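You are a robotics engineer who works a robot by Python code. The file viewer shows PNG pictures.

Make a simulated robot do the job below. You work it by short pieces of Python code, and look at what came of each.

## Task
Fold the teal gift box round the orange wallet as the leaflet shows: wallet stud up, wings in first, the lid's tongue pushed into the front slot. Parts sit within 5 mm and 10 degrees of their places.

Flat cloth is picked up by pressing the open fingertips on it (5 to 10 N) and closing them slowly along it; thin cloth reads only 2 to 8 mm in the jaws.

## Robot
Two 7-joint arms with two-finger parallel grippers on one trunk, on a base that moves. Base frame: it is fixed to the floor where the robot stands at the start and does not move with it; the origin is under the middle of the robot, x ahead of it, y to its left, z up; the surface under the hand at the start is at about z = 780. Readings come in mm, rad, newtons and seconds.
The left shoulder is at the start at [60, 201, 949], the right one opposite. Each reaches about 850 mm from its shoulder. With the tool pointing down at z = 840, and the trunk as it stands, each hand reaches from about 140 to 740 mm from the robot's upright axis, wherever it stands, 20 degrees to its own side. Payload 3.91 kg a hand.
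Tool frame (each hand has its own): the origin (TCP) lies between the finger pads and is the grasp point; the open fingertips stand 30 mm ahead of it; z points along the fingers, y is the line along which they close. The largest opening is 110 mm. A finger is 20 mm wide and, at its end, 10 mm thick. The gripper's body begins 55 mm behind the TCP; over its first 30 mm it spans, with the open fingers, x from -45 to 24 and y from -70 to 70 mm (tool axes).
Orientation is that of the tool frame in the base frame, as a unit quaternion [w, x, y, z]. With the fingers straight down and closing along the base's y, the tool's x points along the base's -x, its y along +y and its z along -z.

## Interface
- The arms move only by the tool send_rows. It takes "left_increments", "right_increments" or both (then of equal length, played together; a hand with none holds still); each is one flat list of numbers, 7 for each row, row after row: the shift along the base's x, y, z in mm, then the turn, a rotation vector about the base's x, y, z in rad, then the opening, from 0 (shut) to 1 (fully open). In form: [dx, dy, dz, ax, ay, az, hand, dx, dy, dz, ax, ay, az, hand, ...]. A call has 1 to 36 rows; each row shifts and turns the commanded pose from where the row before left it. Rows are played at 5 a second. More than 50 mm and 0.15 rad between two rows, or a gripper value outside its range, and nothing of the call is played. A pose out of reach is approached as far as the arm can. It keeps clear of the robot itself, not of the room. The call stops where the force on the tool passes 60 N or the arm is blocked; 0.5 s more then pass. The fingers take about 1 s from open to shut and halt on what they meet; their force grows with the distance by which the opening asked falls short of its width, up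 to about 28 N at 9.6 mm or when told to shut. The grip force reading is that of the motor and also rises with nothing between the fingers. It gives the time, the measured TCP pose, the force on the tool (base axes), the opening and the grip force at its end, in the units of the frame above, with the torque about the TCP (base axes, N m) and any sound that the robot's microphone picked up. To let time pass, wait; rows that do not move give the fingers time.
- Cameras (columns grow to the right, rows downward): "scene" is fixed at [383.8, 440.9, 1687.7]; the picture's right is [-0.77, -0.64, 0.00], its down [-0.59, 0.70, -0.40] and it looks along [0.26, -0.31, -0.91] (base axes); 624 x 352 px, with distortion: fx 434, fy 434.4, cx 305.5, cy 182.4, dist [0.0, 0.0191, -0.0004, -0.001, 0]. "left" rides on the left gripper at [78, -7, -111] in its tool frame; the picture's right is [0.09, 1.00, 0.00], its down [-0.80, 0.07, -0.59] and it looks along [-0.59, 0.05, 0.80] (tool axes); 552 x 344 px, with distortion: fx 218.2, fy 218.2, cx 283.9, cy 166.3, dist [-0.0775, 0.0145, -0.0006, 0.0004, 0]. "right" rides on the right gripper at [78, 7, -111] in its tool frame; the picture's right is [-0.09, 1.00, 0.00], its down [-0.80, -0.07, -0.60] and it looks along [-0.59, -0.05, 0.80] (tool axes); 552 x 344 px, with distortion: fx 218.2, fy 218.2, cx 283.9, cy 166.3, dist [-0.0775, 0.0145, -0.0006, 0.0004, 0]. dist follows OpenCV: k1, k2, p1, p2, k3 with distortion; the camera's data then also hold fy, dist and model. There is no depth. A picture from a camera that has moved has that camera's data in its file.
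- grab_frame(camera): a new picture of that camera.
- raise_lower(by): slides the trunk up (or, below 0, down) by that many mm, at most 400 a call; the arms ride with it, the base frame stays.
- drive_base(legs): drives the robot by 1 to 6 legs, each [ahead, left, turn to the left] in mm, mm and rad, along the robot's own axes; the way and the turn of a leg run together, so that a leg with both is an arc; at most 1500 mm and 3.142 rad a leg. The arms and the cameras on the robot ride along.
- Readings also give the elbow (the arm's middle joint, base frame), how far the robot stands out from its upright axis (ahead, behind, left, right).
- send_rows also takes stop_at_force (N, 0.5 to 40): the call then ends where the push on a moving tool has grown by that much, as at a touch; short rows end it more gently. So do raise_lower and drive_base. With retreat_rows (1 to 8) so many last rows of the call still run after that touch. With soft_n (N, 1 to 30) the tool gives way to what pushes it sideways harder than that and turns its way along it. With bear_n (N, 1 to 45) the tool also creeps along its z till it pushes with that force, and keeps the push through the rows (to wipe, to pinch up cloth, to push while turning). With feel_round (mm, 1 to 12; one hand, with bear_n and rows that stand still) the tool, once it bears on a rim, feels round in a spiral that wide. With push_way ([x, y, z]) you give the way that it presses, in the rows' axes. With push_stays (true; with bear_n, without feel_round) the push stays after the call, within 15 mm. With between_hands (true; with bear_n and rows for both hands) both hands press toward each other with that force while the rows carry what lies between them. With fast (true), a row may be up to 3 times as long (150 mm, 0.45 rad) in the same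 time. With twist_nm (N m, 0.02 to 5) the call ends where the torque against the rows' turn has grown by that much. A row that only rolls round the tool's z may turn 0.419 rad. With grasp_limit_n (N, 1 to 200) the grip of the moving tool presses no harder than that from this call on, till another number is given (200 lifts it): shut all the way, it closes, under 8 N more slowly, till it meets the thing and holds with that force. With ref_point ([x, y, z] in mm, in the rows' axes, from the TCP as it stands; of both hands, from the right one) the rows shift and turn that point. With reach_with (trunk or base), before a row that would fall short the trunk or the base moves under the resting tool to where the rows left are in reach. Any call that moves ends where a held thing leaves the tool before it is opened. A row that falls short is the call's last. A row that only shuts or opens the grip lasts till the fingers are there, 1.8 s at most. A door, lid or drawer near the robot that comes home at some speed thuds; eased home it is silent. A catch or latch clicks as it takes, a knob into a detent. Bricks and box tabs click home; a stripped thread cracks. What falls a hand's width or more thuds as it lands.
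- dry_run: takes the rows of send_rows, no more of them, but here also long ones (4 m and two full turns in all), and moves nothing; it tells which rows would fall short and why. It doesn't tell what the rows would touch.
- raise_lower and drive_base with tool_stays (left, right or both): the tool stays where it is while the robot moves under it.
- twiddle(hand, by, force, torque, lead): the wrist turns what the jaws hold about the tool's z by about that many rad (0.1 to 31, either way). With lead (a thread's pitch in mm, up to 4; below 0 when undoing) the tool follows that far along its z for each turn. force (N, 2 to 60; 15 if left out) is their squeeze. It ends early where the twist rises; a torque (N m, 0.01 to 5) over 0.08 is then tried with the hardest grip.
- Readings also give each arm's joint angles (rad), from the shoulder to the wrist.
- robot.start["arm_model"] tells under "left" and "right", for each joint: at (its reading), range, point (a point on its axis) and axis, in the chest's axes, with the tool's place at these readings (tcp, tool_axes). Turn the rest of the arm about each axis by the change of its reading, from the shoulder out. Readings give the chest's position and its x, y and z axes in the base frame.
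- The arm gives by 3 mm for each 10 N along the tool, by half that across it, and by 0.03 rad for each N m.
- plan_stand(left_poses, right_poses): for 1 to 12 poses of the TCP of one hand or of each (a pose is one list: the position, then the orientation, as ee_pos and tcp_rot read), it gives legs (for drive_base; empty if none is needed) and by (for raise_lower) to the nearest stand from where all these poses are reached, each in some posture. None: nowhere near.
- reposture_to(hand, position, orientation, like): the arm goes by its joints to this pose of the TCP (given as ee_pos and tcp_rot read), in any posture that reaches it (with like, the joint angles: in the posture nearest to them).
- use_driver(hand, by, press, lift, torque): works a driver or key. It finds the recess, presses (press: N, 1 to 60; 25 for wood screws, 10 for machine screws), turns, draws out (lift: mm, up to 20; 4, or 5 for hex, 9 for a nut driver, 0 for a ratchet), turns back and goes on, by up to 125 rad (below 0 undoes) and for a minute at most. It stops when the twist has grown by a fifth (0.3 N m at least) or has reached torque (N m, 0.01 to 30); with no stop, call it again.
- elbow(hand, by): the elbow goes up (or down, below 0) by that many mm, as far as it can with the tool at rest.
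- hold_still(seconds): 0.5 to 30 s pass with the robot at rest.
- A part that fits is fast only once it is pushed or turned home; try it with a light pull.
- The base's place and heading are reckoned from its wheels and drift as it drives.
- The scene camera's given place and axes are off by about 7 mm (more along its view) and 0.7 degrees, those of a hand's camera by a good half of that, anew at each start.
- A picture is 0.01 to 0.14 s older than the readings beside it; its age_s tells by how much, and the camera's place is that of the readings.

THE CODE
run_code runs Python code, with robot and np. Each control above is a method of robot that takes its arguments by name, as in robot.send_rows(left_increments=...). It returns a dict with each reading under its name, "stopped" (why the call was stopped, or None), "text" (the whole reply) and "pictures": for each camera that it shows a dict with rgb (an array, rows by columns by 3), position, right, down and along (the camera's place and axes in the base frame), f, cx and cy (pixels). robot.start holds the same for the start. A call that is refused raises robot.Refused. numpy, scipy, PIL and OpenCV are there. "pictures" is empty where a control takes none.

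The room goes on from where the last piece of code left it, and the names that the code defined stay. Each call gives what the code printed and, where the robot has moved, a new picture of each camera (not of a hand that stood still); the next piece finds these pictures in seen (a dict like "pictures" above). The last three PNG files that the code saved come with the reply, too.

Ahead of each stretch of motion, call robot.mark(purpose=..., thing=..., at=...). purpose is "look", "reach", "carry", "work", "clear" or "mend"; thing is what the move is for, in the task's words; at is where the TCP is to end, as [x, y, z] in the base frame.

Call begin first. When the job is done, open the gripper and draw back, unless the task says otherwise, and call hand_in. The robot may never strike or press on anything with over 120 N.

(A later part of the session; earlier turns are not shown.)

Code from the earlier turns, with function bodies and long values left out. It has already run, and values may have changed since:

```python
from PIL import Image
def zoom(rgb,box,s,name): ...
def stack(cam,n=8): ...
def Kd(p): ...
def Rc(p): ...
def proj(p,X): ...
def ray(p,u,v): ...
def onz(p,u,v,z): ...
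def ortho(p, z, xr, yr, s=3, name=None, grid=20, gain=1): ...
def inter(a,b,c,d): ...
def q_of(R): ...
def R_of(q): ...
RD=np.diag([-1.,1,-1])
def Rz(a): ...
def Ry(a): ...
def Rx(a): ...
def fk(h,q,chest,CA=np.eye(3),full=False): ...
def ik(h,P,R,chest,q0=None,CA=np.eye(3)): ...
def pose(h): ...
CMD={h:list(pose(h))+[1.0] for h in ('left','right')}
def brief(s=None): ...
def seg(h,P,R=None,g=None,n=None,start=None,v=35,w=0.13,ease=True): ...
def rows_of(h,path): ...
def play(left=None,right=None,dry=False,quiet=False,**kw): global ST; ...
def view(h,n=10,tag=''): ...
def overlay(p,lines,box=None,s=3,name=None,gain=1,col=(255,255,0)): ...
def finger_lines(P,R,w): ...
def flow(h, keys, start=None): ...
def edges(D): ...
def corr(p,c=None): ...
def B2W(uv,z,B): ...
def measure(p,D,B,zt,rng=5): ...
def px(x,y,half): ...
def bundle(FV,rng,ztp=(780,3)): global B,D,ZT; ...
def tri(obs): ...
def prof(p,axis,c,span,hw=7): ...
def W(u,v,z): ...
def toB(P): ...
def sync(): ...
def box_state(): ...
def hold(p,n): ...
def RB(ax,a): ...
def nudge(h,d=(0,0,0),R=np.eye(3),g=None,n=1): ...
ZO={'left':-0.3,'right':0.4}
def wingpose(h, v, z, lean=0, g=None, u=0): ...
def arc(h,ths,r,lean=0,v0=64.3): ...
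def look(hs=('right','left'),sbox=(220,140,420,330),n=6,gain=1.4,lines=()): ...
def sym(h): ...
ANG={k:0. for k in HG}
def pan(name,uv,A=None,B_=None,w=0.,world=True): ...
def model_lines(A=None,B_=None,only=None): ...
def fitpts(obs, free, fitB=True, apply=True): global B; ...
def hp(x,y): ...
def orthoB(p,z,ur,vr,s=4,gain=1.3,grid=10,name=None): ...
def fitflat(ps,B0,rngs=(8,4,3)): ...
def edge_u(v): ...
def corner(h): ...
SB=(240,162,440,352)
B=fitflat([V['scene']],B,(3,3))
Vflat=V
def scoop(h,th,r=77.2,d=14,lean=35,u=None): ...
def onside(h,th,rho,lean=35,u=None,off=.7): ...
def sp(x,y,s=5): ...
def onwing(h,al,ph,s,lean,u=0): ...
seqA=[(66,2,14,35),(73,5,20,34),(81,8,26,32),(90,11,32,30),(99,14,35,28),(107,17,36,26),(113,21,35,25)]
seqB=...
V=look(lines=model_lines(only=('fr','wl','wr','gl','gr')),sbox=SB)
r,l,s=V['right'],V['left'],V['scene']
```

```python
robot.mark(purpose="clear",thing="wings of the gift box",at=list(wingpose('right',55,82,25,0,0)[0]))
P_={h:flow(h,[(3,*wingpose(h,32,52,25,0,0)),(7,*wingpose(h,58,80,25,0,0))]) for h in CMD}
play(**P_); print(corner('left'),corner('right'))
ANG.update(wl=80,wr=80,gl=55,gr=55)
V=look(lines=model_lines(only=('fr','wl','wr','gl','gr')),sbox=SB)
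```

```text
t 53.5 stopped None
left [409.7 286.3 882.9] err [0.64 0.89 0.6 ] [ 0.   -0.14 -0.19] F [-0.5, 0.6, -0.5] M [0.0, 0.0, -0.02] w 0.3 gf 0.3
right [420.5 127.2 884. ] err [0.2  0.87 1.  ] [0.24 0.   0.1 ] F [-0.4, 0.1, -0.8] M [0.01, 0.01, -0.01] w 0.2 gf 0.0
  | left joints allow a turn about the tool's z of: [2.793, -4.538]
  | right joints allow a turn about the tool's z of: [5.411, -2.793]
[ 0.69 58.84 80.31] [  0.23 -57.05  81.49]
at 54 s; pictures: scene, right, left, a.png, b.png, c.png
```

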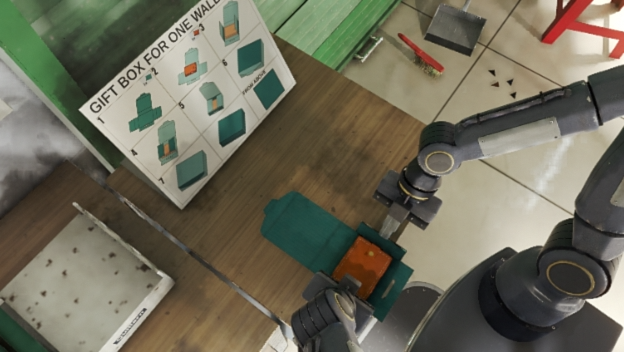

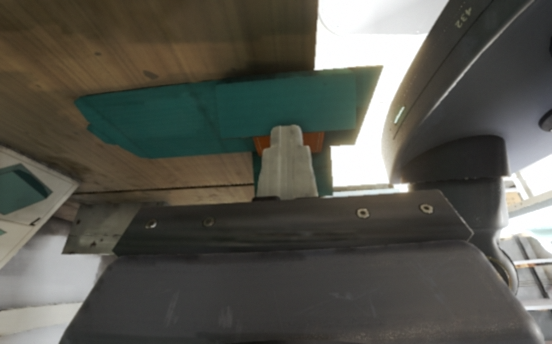

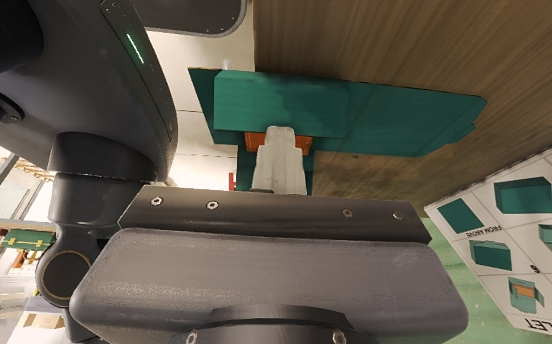

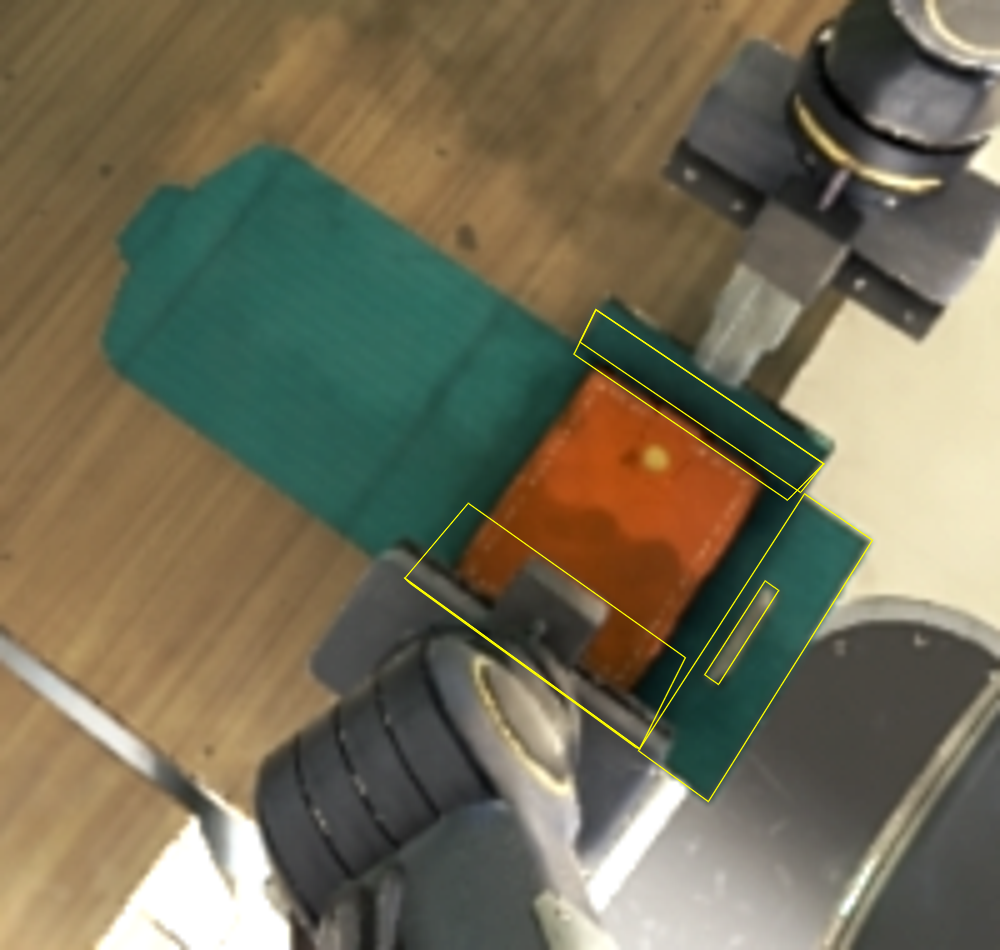

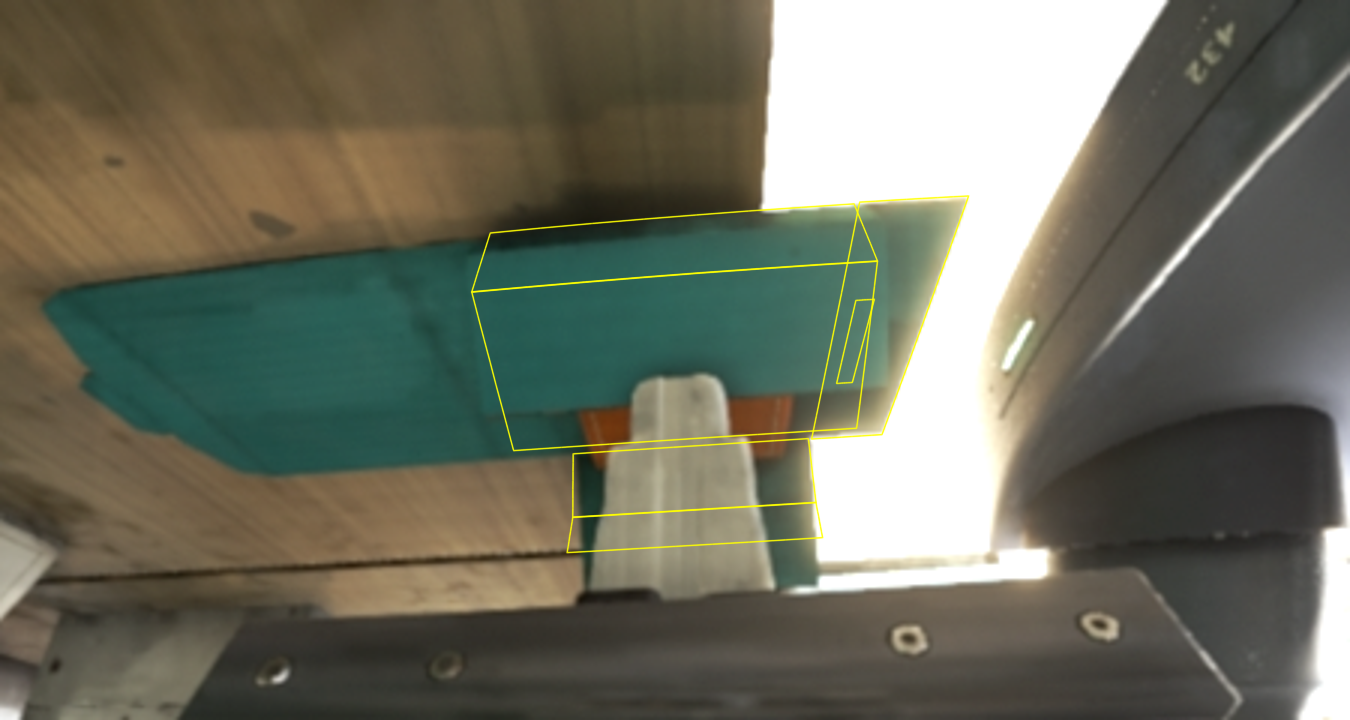

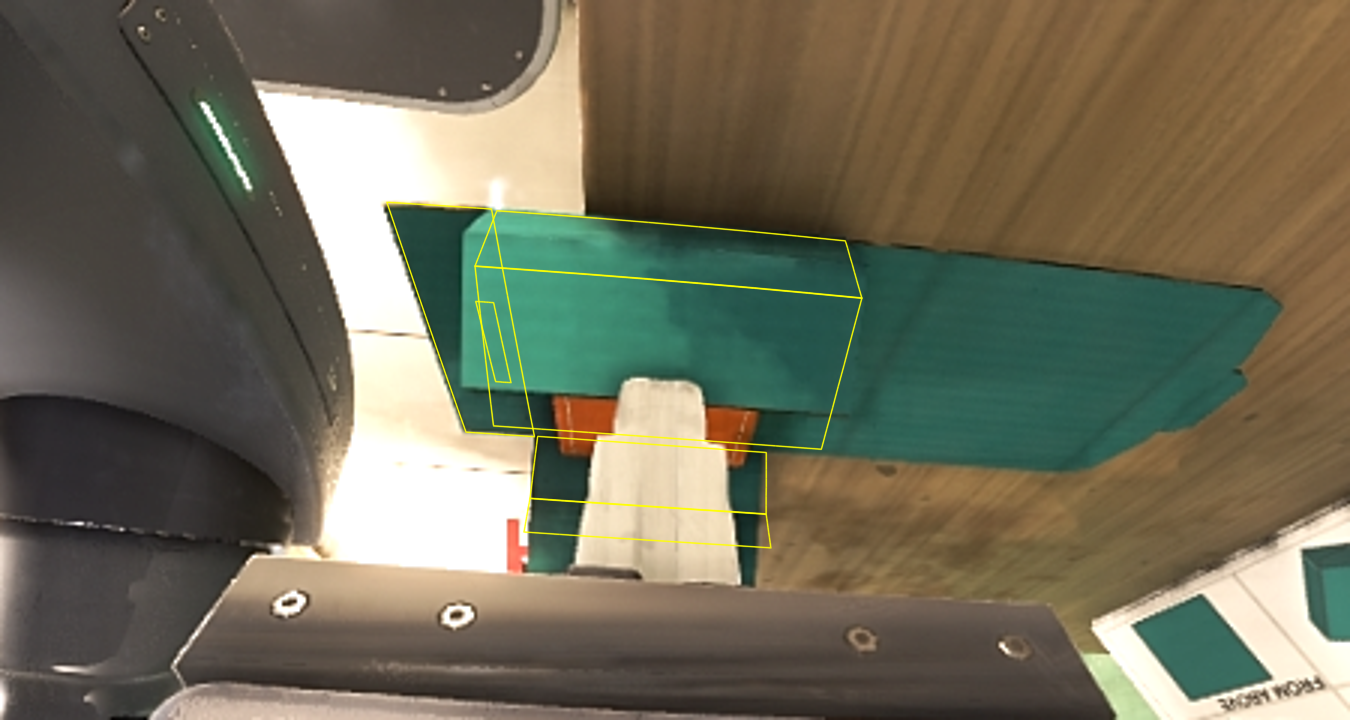

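```python
r,l,s=V['right'],V['left'],V['scene']
fitpts([(r,'wr',(55.9,-96),hp(464,254)),(r,'wr',(-55.9,-96),hp(885,221)),(r,'gr',(50.2,-141.7),hp(484,414)),(r,'gr',(-50.2,-141.7),hp(888,386)),(r,'fr',(-90.7,-64.8),hp(968,197)),
(l,'wl',(55.9,96),hp(872,262)),(l,'wl',(-55.9,96),hp(463,230)),(l,'gl',(50.2,141.7),hp(853,415)),(l,'gl',(-50.2,141.7),hp(461,386)),(l,'fr',(-90.7,64.8),hp(385,204)),
(s,'wr',(55.9,-96),sp(609,295)),(s,'wr',(-55.9,-96),sp(835,443)),(s,'fr',(-90.7,-64.8),sp(871,540)),(s,'fr',(-90.7,64.8),sp(710,802)),(s,'flap',(224.3,57),sp(102,343)),(s,'flap',(224.3,-57),sp(258,144))],['wl','wr','gl','gr'])
print(pan('gl',(0,141.7),world=False),pan('gr',(0,-141.7),world=False))
for h in CMD:
    P,R=pose(h); print(toB(P+R@[10,0,30]),toB(P+R@[-10,0,30]))
```

```text
B [413.68 206.28   4.2 ] {'wl': np.float64(62.0), 'wr': np.float64(59.9), 'gl': np.float64(42.4), 'gr': np.float64(47.2)} res [-0.   0.1 -0.1 -0.2 -0.8  0.  -0.9  0.   0.9 -0.3 -1.6  0.3  1.1 -0.  -0.5 -0.7  0.8 -0.3 -0.8 -1.  -0.1  0.1  0.1  0.9  0.5  0.2  0.   0.3 -0.2 -0.4  0.1
  0.1]
[[ 0.   67.79 72.86]] [[  0.   -66.82  71.71]]
[ 1.95 76.47 71.85] [ 1.82 58.35 80.31]
[  1.03 -75.62  72.97] [  1.04 -57.53  81.49]
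at 54 s; pictures: none, as the robot has not moved
```

```python
robot.mark(purpose="work",thing="wings of the gift box",at=list(onwing('right',62,115,34,5)[0]))
seqC=[(66,48,35,21),(74,54,35,19),(82,63,35,17),(86,76,34,14),(84,88,34,10),(77,99,34,7),(69,108,34,5),(62,115,34,5)]
P_={h:hold([wingpose(h,68,78,25,0,0),wingpose(h,73,70,24,0,0),wingpose(h,72,63,23,0,0)]+[onwing(h,*q) for q in seqC],2) for h in CMD}
play(**P_,dry=True)
play(**P_); print(corner('left'),corner('right'))
ANG.update(wl=62,wr=62,gl=115,gr=115)
V=look(lines=model_lines(only=('fr','wl','wr','gl','gr')),sbox=SB)
```

```text
every row is in reach
t 56.2 stopped None
left [409.3 264.1 841.2] err [-0.14  0.09  1.09] [ 0.55 -0.19  0.19] F [-1.4, -0.4, 6.1] M [0.05, 0.04, -0.01] w 0.3 gf 0.0
right [417.5 150.1 841. ] err [-0.41  1.54  0.19] [0.02 0.3  0.03] F [0.1, 0.7, 2.3] M [-0.03, -0.04, -0.03] w 0.2 gf 0.4
  | left joints allow a turn about the tool's z of: [2.967, -5.061]
  | right joints allow a turn about the tool's z of: [5.061, -2.793]
[ 0.03 45.67 32.44] [ -0.46 -43.72  32.36]
at 56 s; pictures: scene, right, left, a.png, b.png, c.png
```

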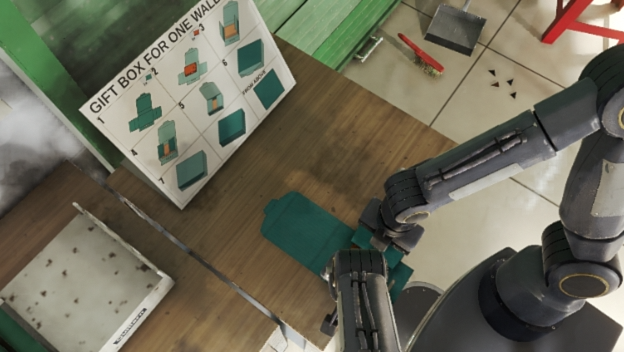

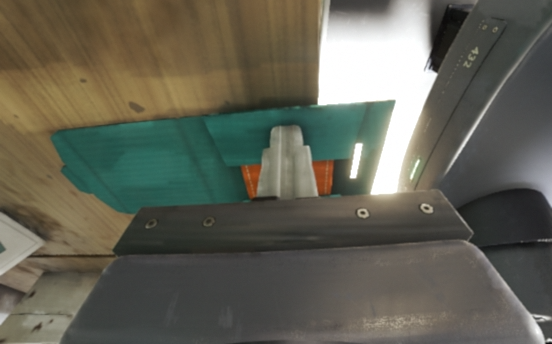

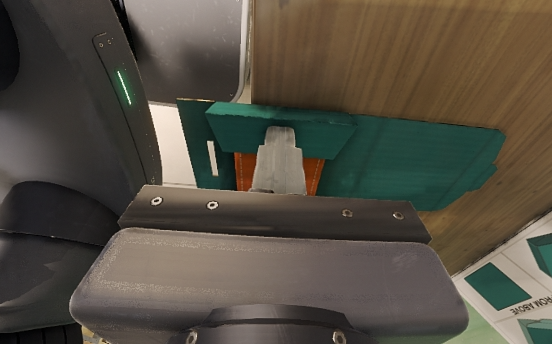

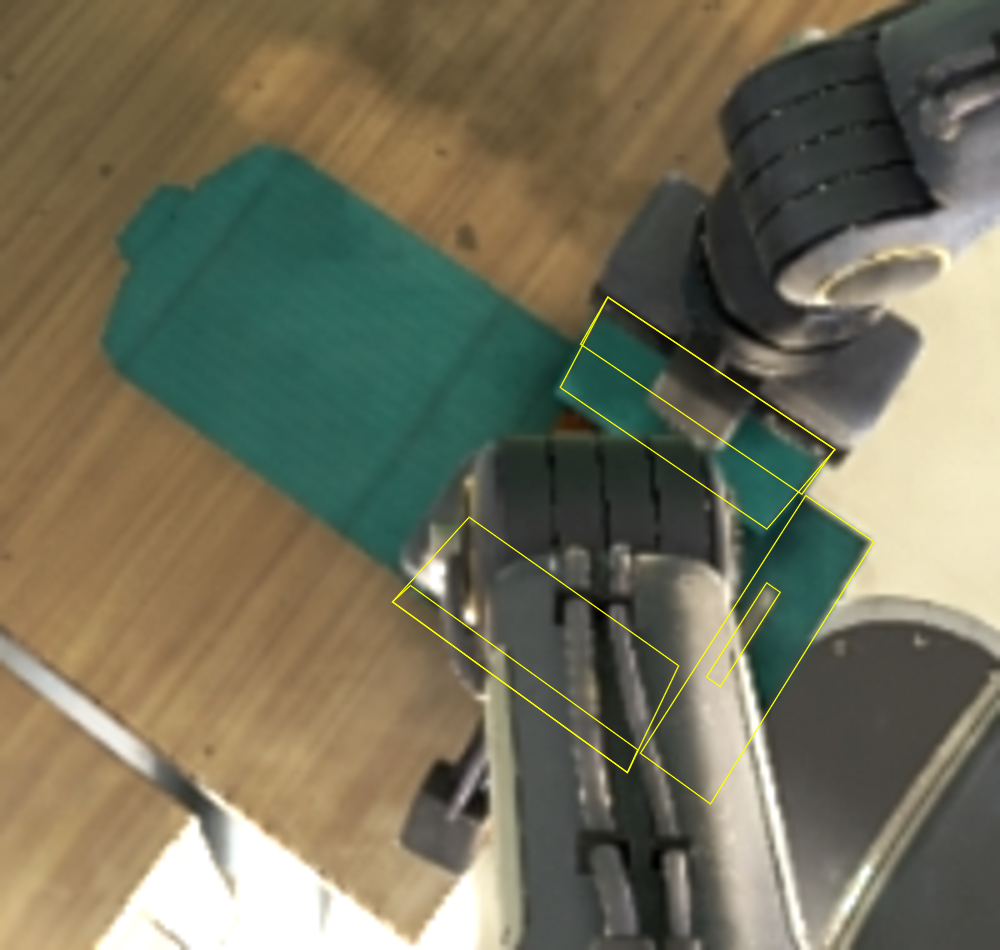

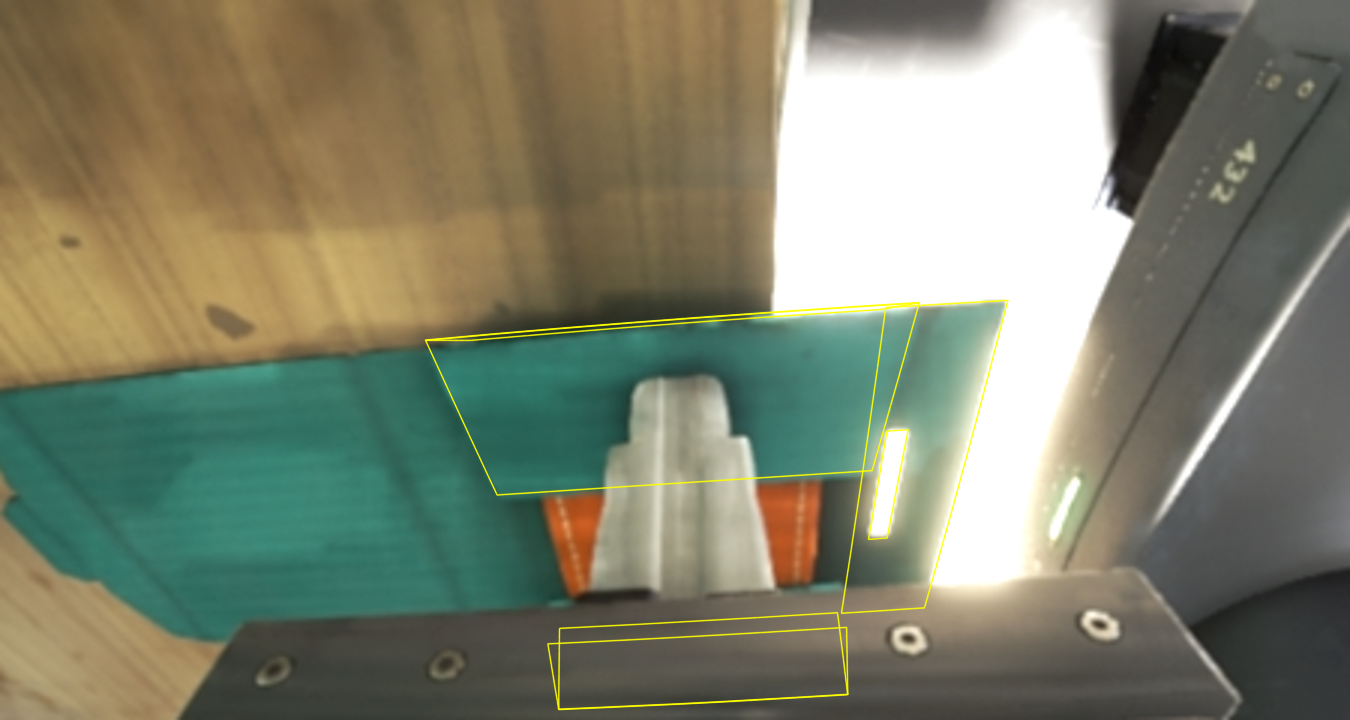

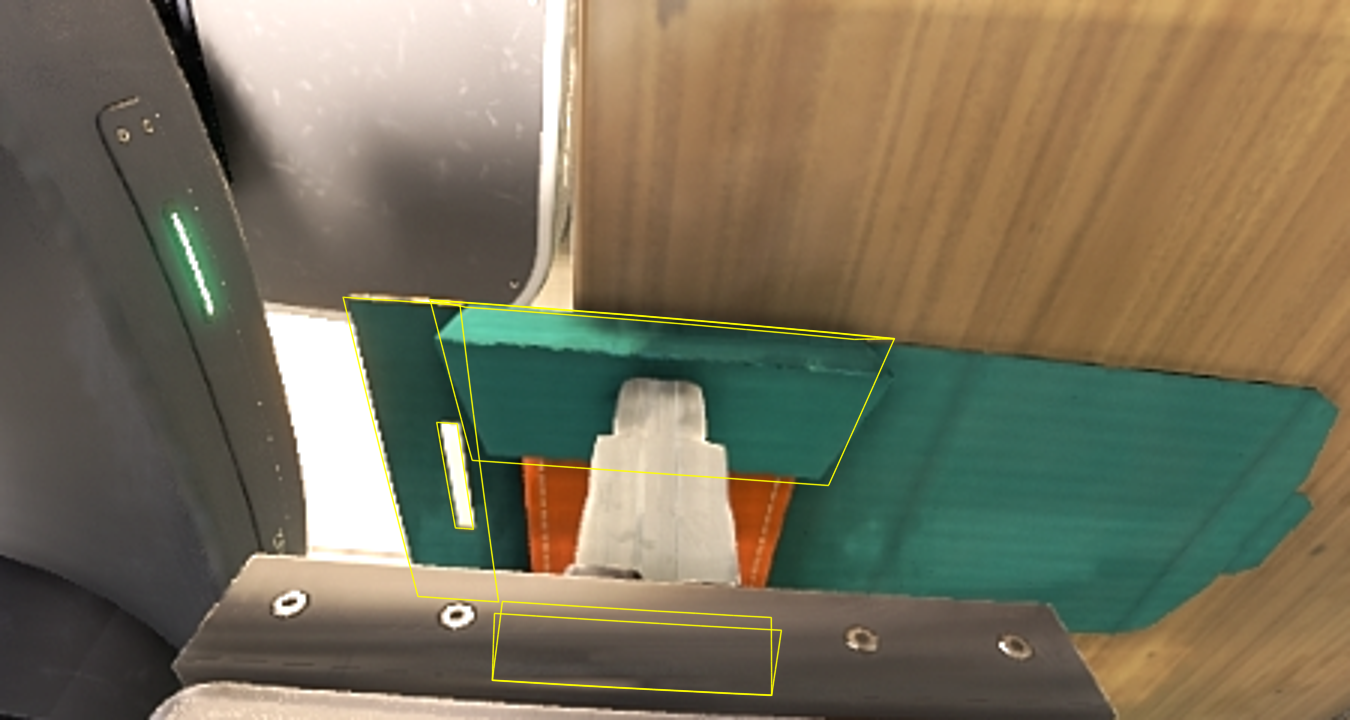

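```python
def rpose(u,v,z,lu=0,lv=0,pt=(0,-11,30),g=0):
    # right hand, closing along u; lu: lean toward the robot, lv: lean to its right
    R=RB('u',lv)@RB('v',-lu)@Rz(90+B[2])@RD
    return [W(u,v,z+ZO['right'])-R@np.array(pt,float),R,g]
robot.mark(purpose="reach",thing="front wall of the gift box",at=list(rpose(-91,-28,-12,15)[0]))
pl=flow('left',[(2,*wingpose('left',42,52,8,0,0)),(5,*wingpose('left',42,82,15,0,0)),(8,*wingpose('left',12,78,24,0,0)),(14,*wingpose('left',4,33,26,0,0))])
pr=flow('right',[(2,*wingpose('right',42,52,5,0,0)),(5,*wingpose('right',44,78,3,0,-3)),(10,*rpose(-88,-32,45,14)),(14,*rpose(-91,-28,-12,15))])
play(left=pl,right=pr,dry=True)
```

```text
every row is in reach
at 56 s; pictures: scene
```

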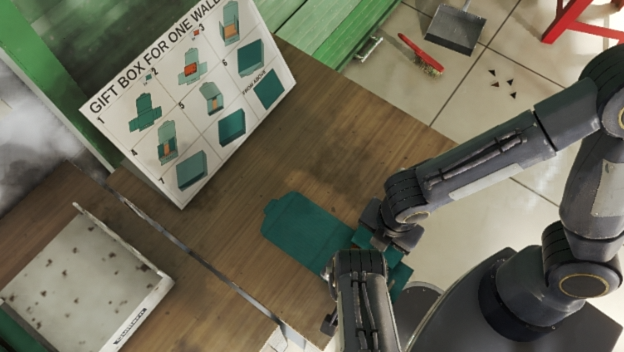

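```python
from scipy.spatial import cKDTree
def boxpts(lo,hi,st=4):
    ax=[np.linspace(a,b,max(2,int((b-a)/st)+1)) for a,b in zip(lo,hi)]
    G=np.stack(np.meshgrid(*ax,indexing='ij'),-1).reshape(-1,3)
    return G[(np.isclose(G,lo)|np.isclose(G,hi)).any(1)]
BODY=np.vstack([boxpts((-24,-72,-112),(24,72,-55)),boxpts((-45,-19,-95),(-24,19,-55)),boxpts((55,-28,-140),(100,28,-97)),
   np.array([[r*np.cos(a),r*np.sin(a),z] for r,zs in ((36,np.arange(-170,-110,6)),(52,np.arange(-255,-165,6))) for z in zs for a in np.linspace(0,6.28,44)])])
def handpts(P,R,g):
    w=g*55; F=[]
    for s in (-1,1):
        F+=[boxpts((-10,w,2),(10,w+11,30),2.5)*[1,s,1],boxpts((-10,w,-55),(10,w+15,2),3)*[1,s,1]]
    return np.vstack([BODY]+F)@R.T+P
def gap(pl,pr):
    n=max(len(pl),len(pr)); pl=hold(pl,n-len(pl)); pr=hold(pr,n-len(pr))
    return np.array([cKDTree(handpts(*a)).query(handpts(*b))[0].min() for a,b in zip(pl,pr)]).round()
pl=flow('left',[(2,*wingpose('left',48,54,8,0,0)),(5,*wingpose('left',50,83,16,0,0)),(9,*wingpose('left',12,80,25,0,0)),(15,*wingpose('left',4,34,26,0,0))])
pr=flow('right',[(2,*wingpose('right',48,54,5,0,0)),(5,*wingpose('right',50,78,3,0,-3)),(10,*rpose(-90,-36,55,14)),(13,*rpose(-96,-30,5,15)),(15,*rpose(-92,-30,-13,15))])
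print(gap(pl,pr))
def frontC(th,rho=None,d=12,lu=15):
    t,l=np.radians([th,lu])
    if rho is None: return (-57.5-33.2*np.cos(t)+d*np.sin(l),.6+33.2*np.sin(t)-d*np.cos(l))
    return (-57.5-rho*np.cos(t)-.7*np.sin(t),.6+rho*np.sin(t)-.7*np.cos(t))
def fpose(th,rho=None,v=-30,lu=15):
    u,z=frontC(th,rho,lu=lu); return rpose(u,v,z,lu)
pf=[fpose(t) for t in (0,8,18,30,43,57,70)]+[fpose(t,r) for t,r in ((82,22),(93,23),(104,24),(114,25),(123,25))]
print(gap([wingpose('left',4,25,26,0,0)],pf))
play(left=pl,right=pr)
ANG.update(wl=61,wr=61,gl=61,gr=61)
V=look(lines=model_lines(only=('fr','wl','wr','gl','gr')),sbox=SB)
```

```text
[41. 46. 51. 56. 60. 54. 41. 43. 36. 42. 41. 37. 35. 35. 35.]
[35. 35. 35. 32. 27. 21. 16. 14. 14. 14. 14. 14.]
t 59.7 stopped None
left [411.5 231.2 836.2] err [-0.26 -1.15  0.29] [0.32 0.17 0.09] F [-0.4, 0.3, 0.1] M [-0.02, -0.03, 0.03] w 0.3 gf 1.2
right [304.6 169.7 792.8] err [-1.18  1.42 -0.36] [-0.14  0.11 -0.05] F [0.1, -0.6, 0.0] M [-0.03, 0.02, -0.01] w 0.2 gf 0.0
  | left joints allow a turn about the tool's z of: [2.967, -5.236]
  | right joints allow a turn about the tool's z of: [4.014, -3.491]
at 60 s; pictures: scene, right, left, a.png, b.png, c.png
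```

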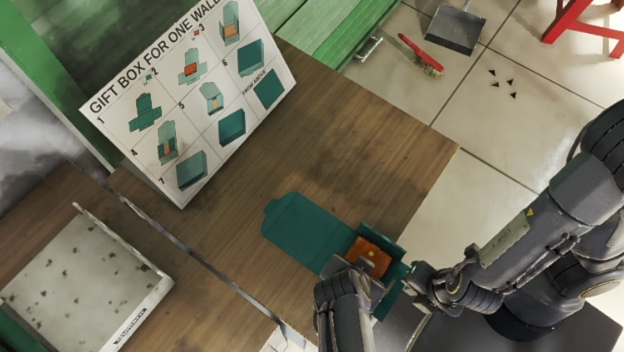

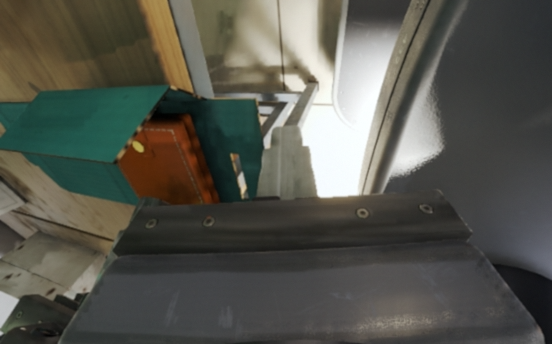

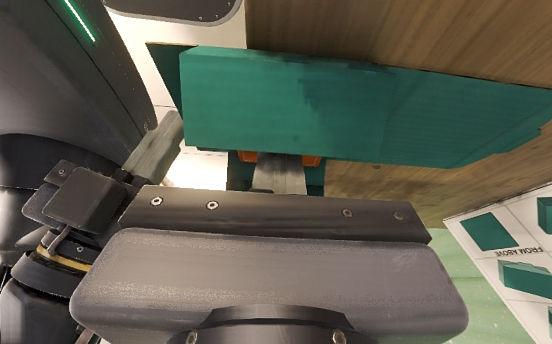

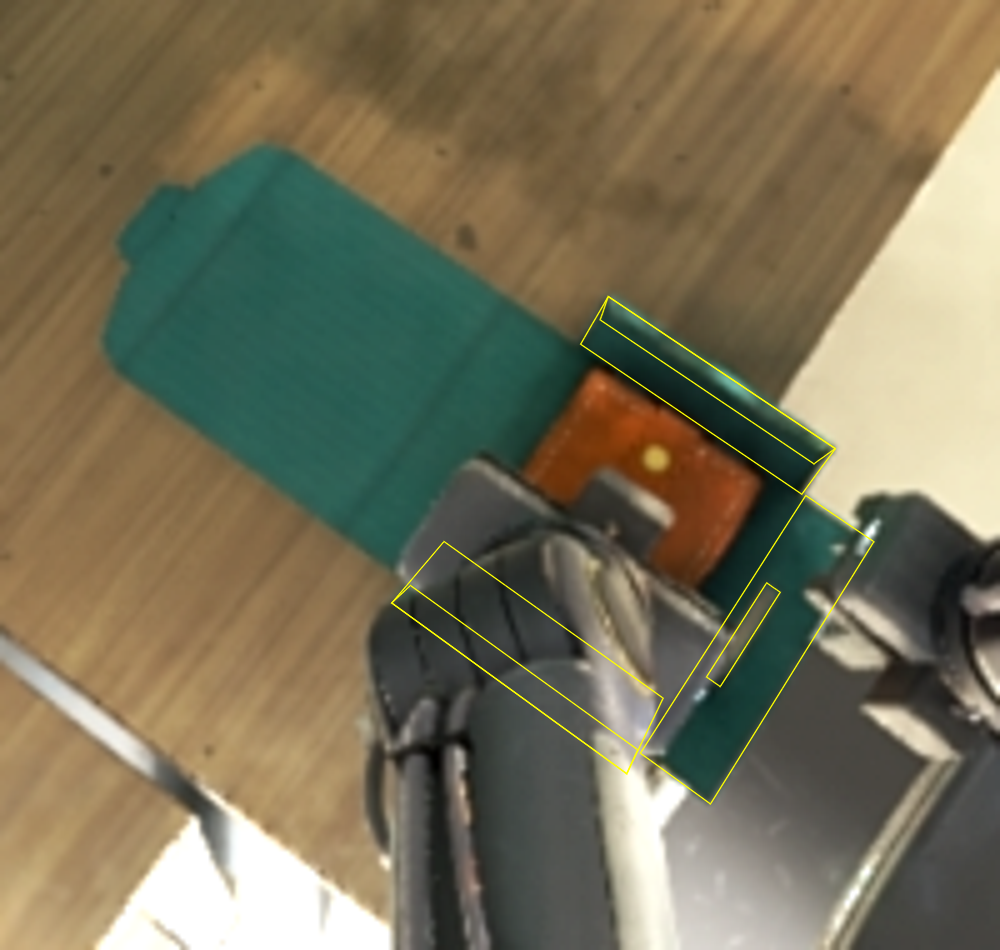

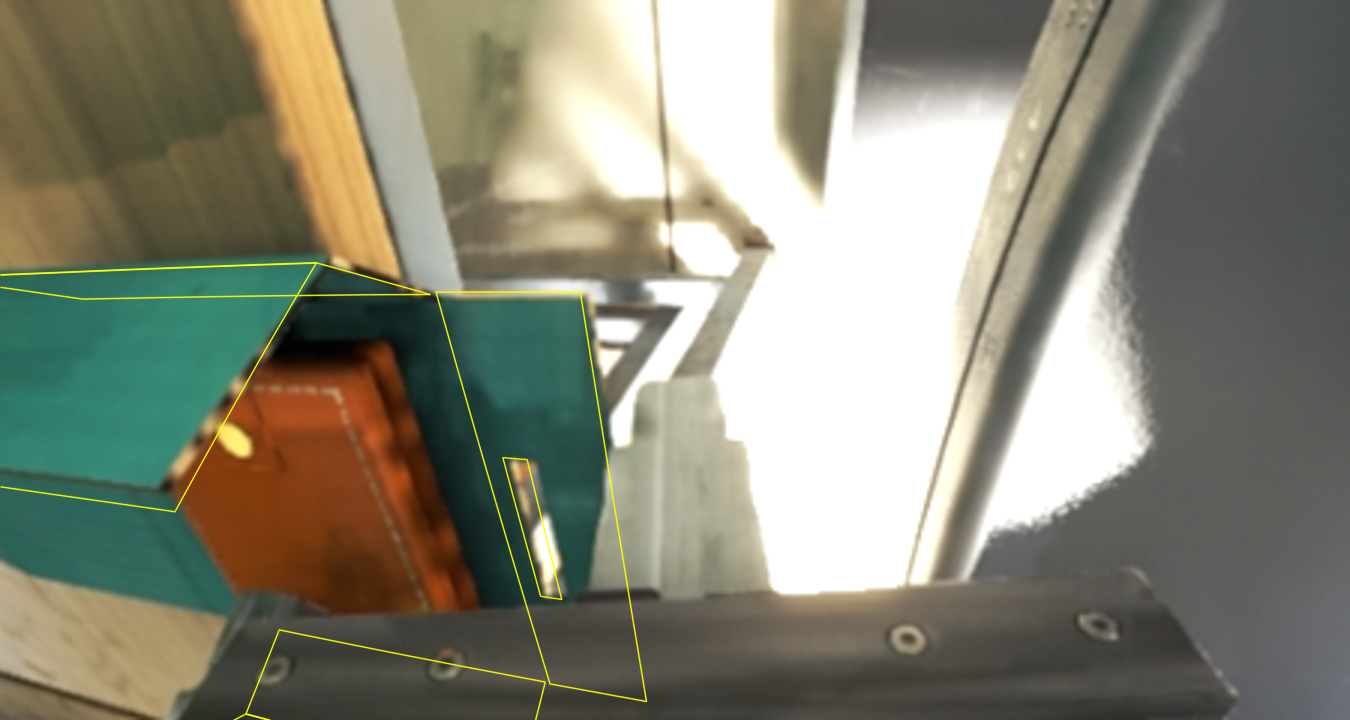

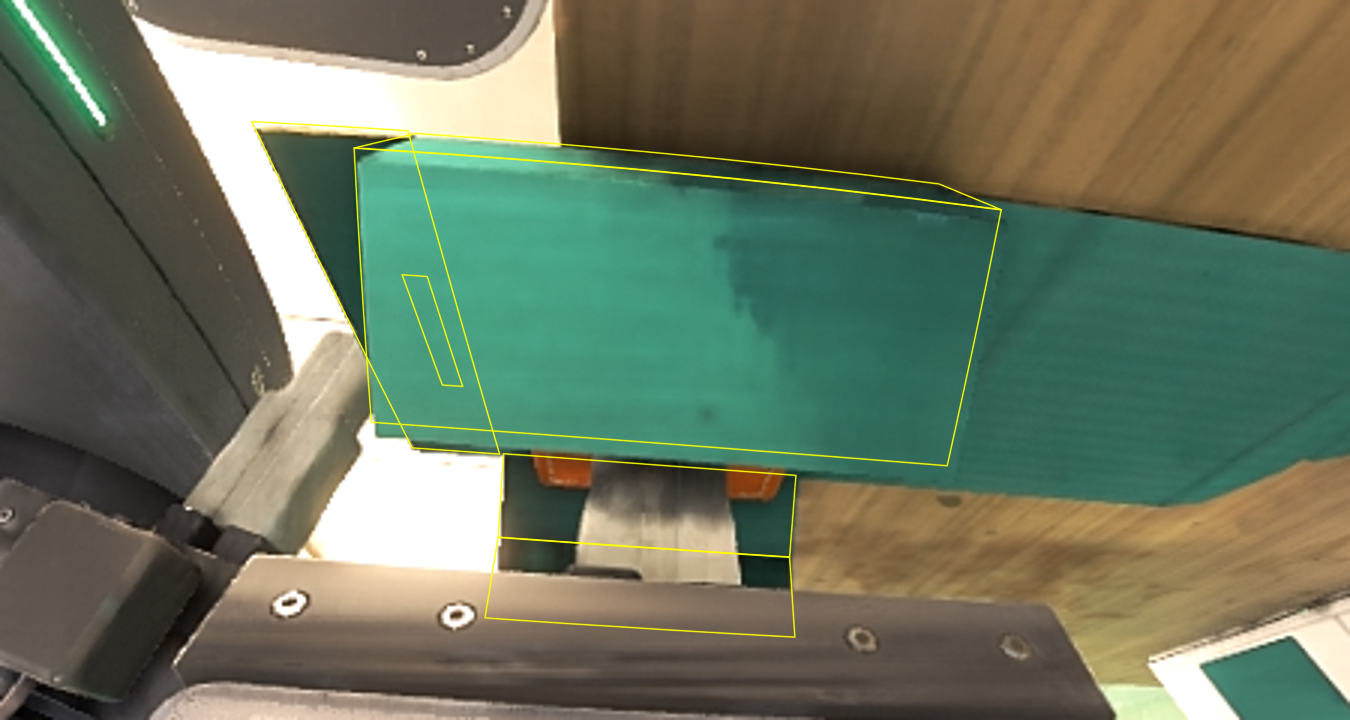

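```python
def play_touch(h,path,f,**kw):
    # keep my commanded pose on the row's line after a touch
    P0=CMD[h][0].copy(); m0=pose(h)[0]; Rk=path[-1][1]
    s=play(**{h:path},stop_at_force=f,**kw)
    if s['stopped']:
        d=path[-1][0]-P0; d/=np.linalg.norm(d); CMD[h][0]=P0+d*((pose(h)[0]-m0)@d); CMD[h][1]=Rk
    return s
s=play_touch('left',nudge('left',(0,0,-12),n=5),3)
P,R=pose('left'); print(toB(P+R@[10,0,30]))
```

```text
t 61.1 stopped stopped in row 5 (left hand): the force on the tool changed by as much as was asked; the commanded pose now lies on the row's line, as far along as the tool got
left [410.4 231.1 826.9] err [-1.36 -1.25  2.99] [0.32 0.17 0.09] F [-0.6, 0.7, -0.6] M [0.01, -0.02, 0.05] w 0.3 gf 0.3
right [304.6 169.6 792.8] err [-1.18  1.32 -0.36] [-0.3   0.11 -0.07] F [-0.8, -0.1, 1.0] M [-0.01, 0.0, 0.0] w 0.2 gf 0.0
  | left joints allow a turn about the tool's z of: [2.793, -5.236]
  | stopped in row 5 (left hand): the force on the tool changed by as much as was asked; the commanded pose now lies on the row's line, as far along as the tool got
[-1.52 21.01 15.89]
at 61 s; pictures: scene, left
```

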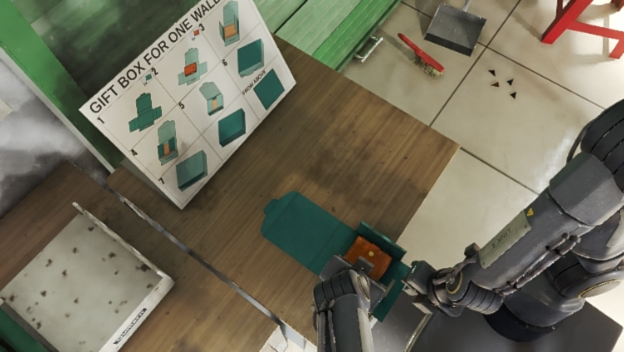

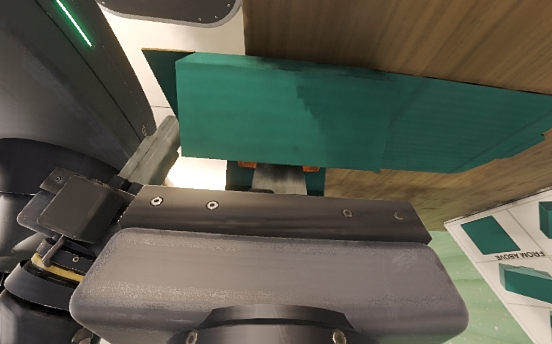

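```python
robot.mark(purpose="work",thing="front wall of the gift box",at=list(fpose(125,25)[0]))
pf=[fpose(t) for t in (0,8,18,30,43,57,70)]+[fpose(t,r) for t,r in ((82,22),(93,23),(104,24),(115,25),(125,25))]
pf=[[p[0]+Rz(B[2])@[-1,0,0],p[1],0] for p in pf]
play(left=nudge('left',(0,0,-2.2),n=2),right=hold(nudge('right',(2,0,0),n=2)+pf,2))
ANG.update(fr=125)
V=look(lines=model_lines(only=('fr','wl','wr','gl','gr')),sbox=SB)
```

```text
t 64.3 stopped None
left [412.5 233.5 828.9] err [0.74 1.15 4.49] [ 0.07 -0.09  0.07] F [1.8, -1.0, 5.0] M [-0.01, -0.08, -0.01] w 0.3 gf 1.2
right [352.5 172.6 827.8] err [-0.42  0.86  0.15] [-0.16  0.11  0.11] F [-1.9, 0.4, 3.5] M [0.02, 0.0, 0.01] w 0.2 gf 0.1
  | left joints allow a turn about the tool's z of: [2.793, -5.236]
  | right joints allow a turn about the tool's z of: [4.189, -3.316]
at 64 s; pictures: scene, right, a.png, b.png, c.png
```

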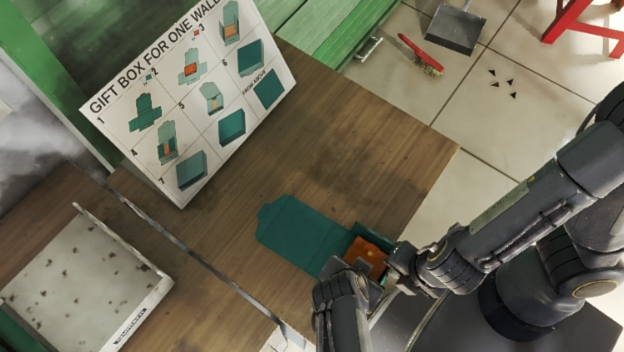

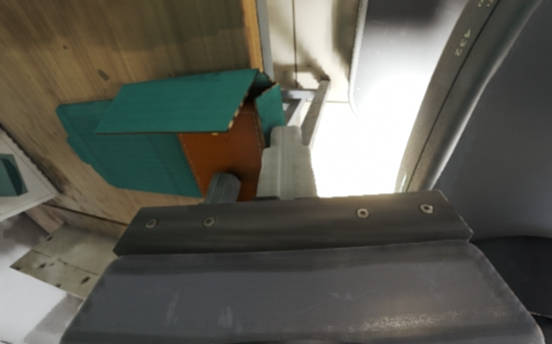

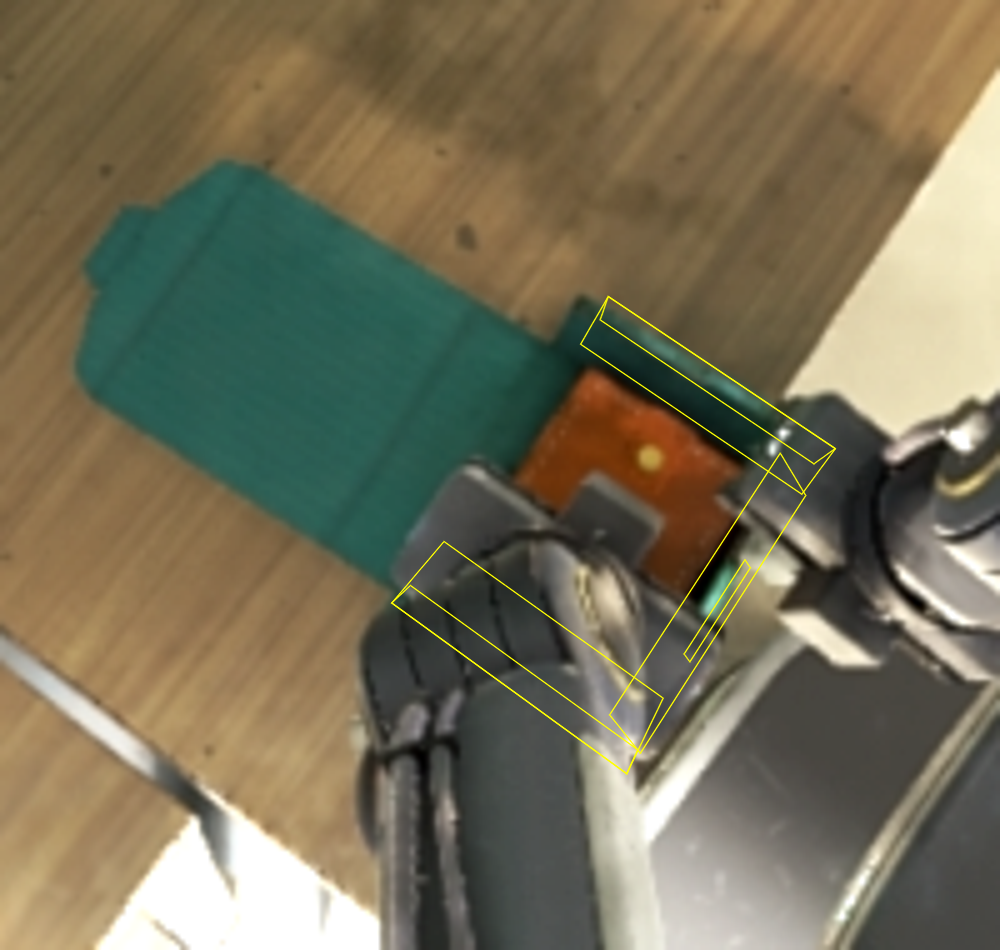

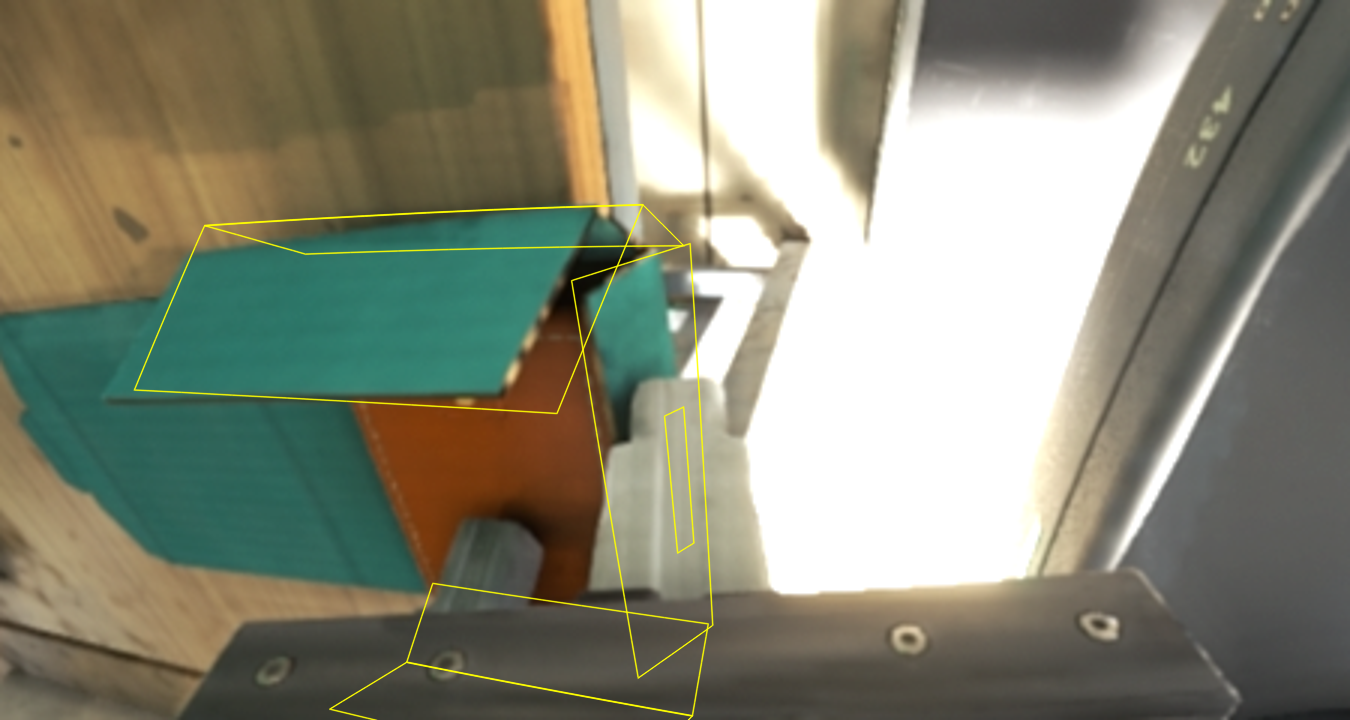

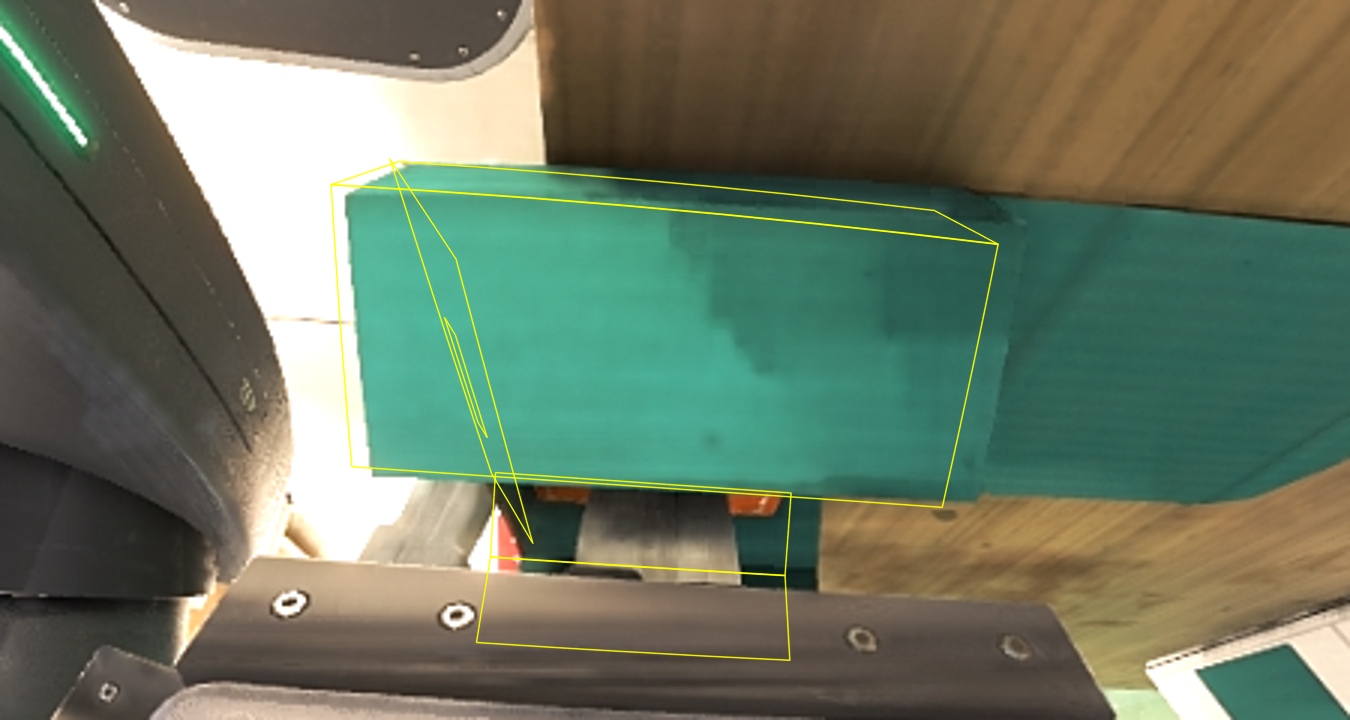

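```python
r,l,s=V['right'],V['left'],V['scene']
fitpts([(r,'wr',(55.9,-96),hp(189,254)),(r,'wr',(-55.9,-96),hp(597,205)),(r,'gr',(50.2,-141.7),hp(104,399)),(r,'gr',(-50.2,-141.7),hp(506,393)),(r,'fr',(-90.7,-64.8),hp(582,292)),(r,'fr',(-57.5,-64.8),hp(657,247)),
(l,'wl',(55.9,96),hp(1027,224)),(l,'wl',(-55.9,96),hp(345,197)),(l,'gl',(50.2,141.7),hp(980,500)),(l,'gl',(-50.2,141.7),hp(371,475)),
(s,'wr',(55.9,-96),sp(581,295)),(s,'flap',(224.3,57),sp(75,365)),(s,'flap',(224.3,-57),sp(220,160)),(s,'tg',(248,16.9),sp(84,262)),(s,'tg',(248,-16.9),sp(127,206))],['wl','wr','gl','gr','fr'])
Image.fromarray(np.hstack([orthoB(p,15.8,(-75,75),(-80,80),4,g,10) for p,g in ((s,1.6),(r,1.8),(l,1.8))])).save('a.png')
Bs=B.copy(); B=np.array([410.74,205.43,4.19]); orthoB(Vflat['scene'],15.8,(-75,75),(-80,80),4,1.5,10,'b.png'); B=Bs
```

```text
B [419.34 210.57   7.04] {'wl': np.float64(64.7), 'wr': np.float64(58.7), 'gl': np.float64(55.7), 'gr': np.float64(58.2), 'fr': np.float64(99.4)} res [-0.4 -1.6 -0.9  0.1  0.4 -0.3 -1.9  1.2 -0.   1.2 -1.5  0.3 -0.8  0.9 -0.4 -1.3 -1.2  0.6 -1.2 -0.3 -0.  -0.3 -0.2 -0.2  0.6 -0.2 -0.1 -0.   0.2 -0.9]
at 64 s; pictures: a.png, b.png
```

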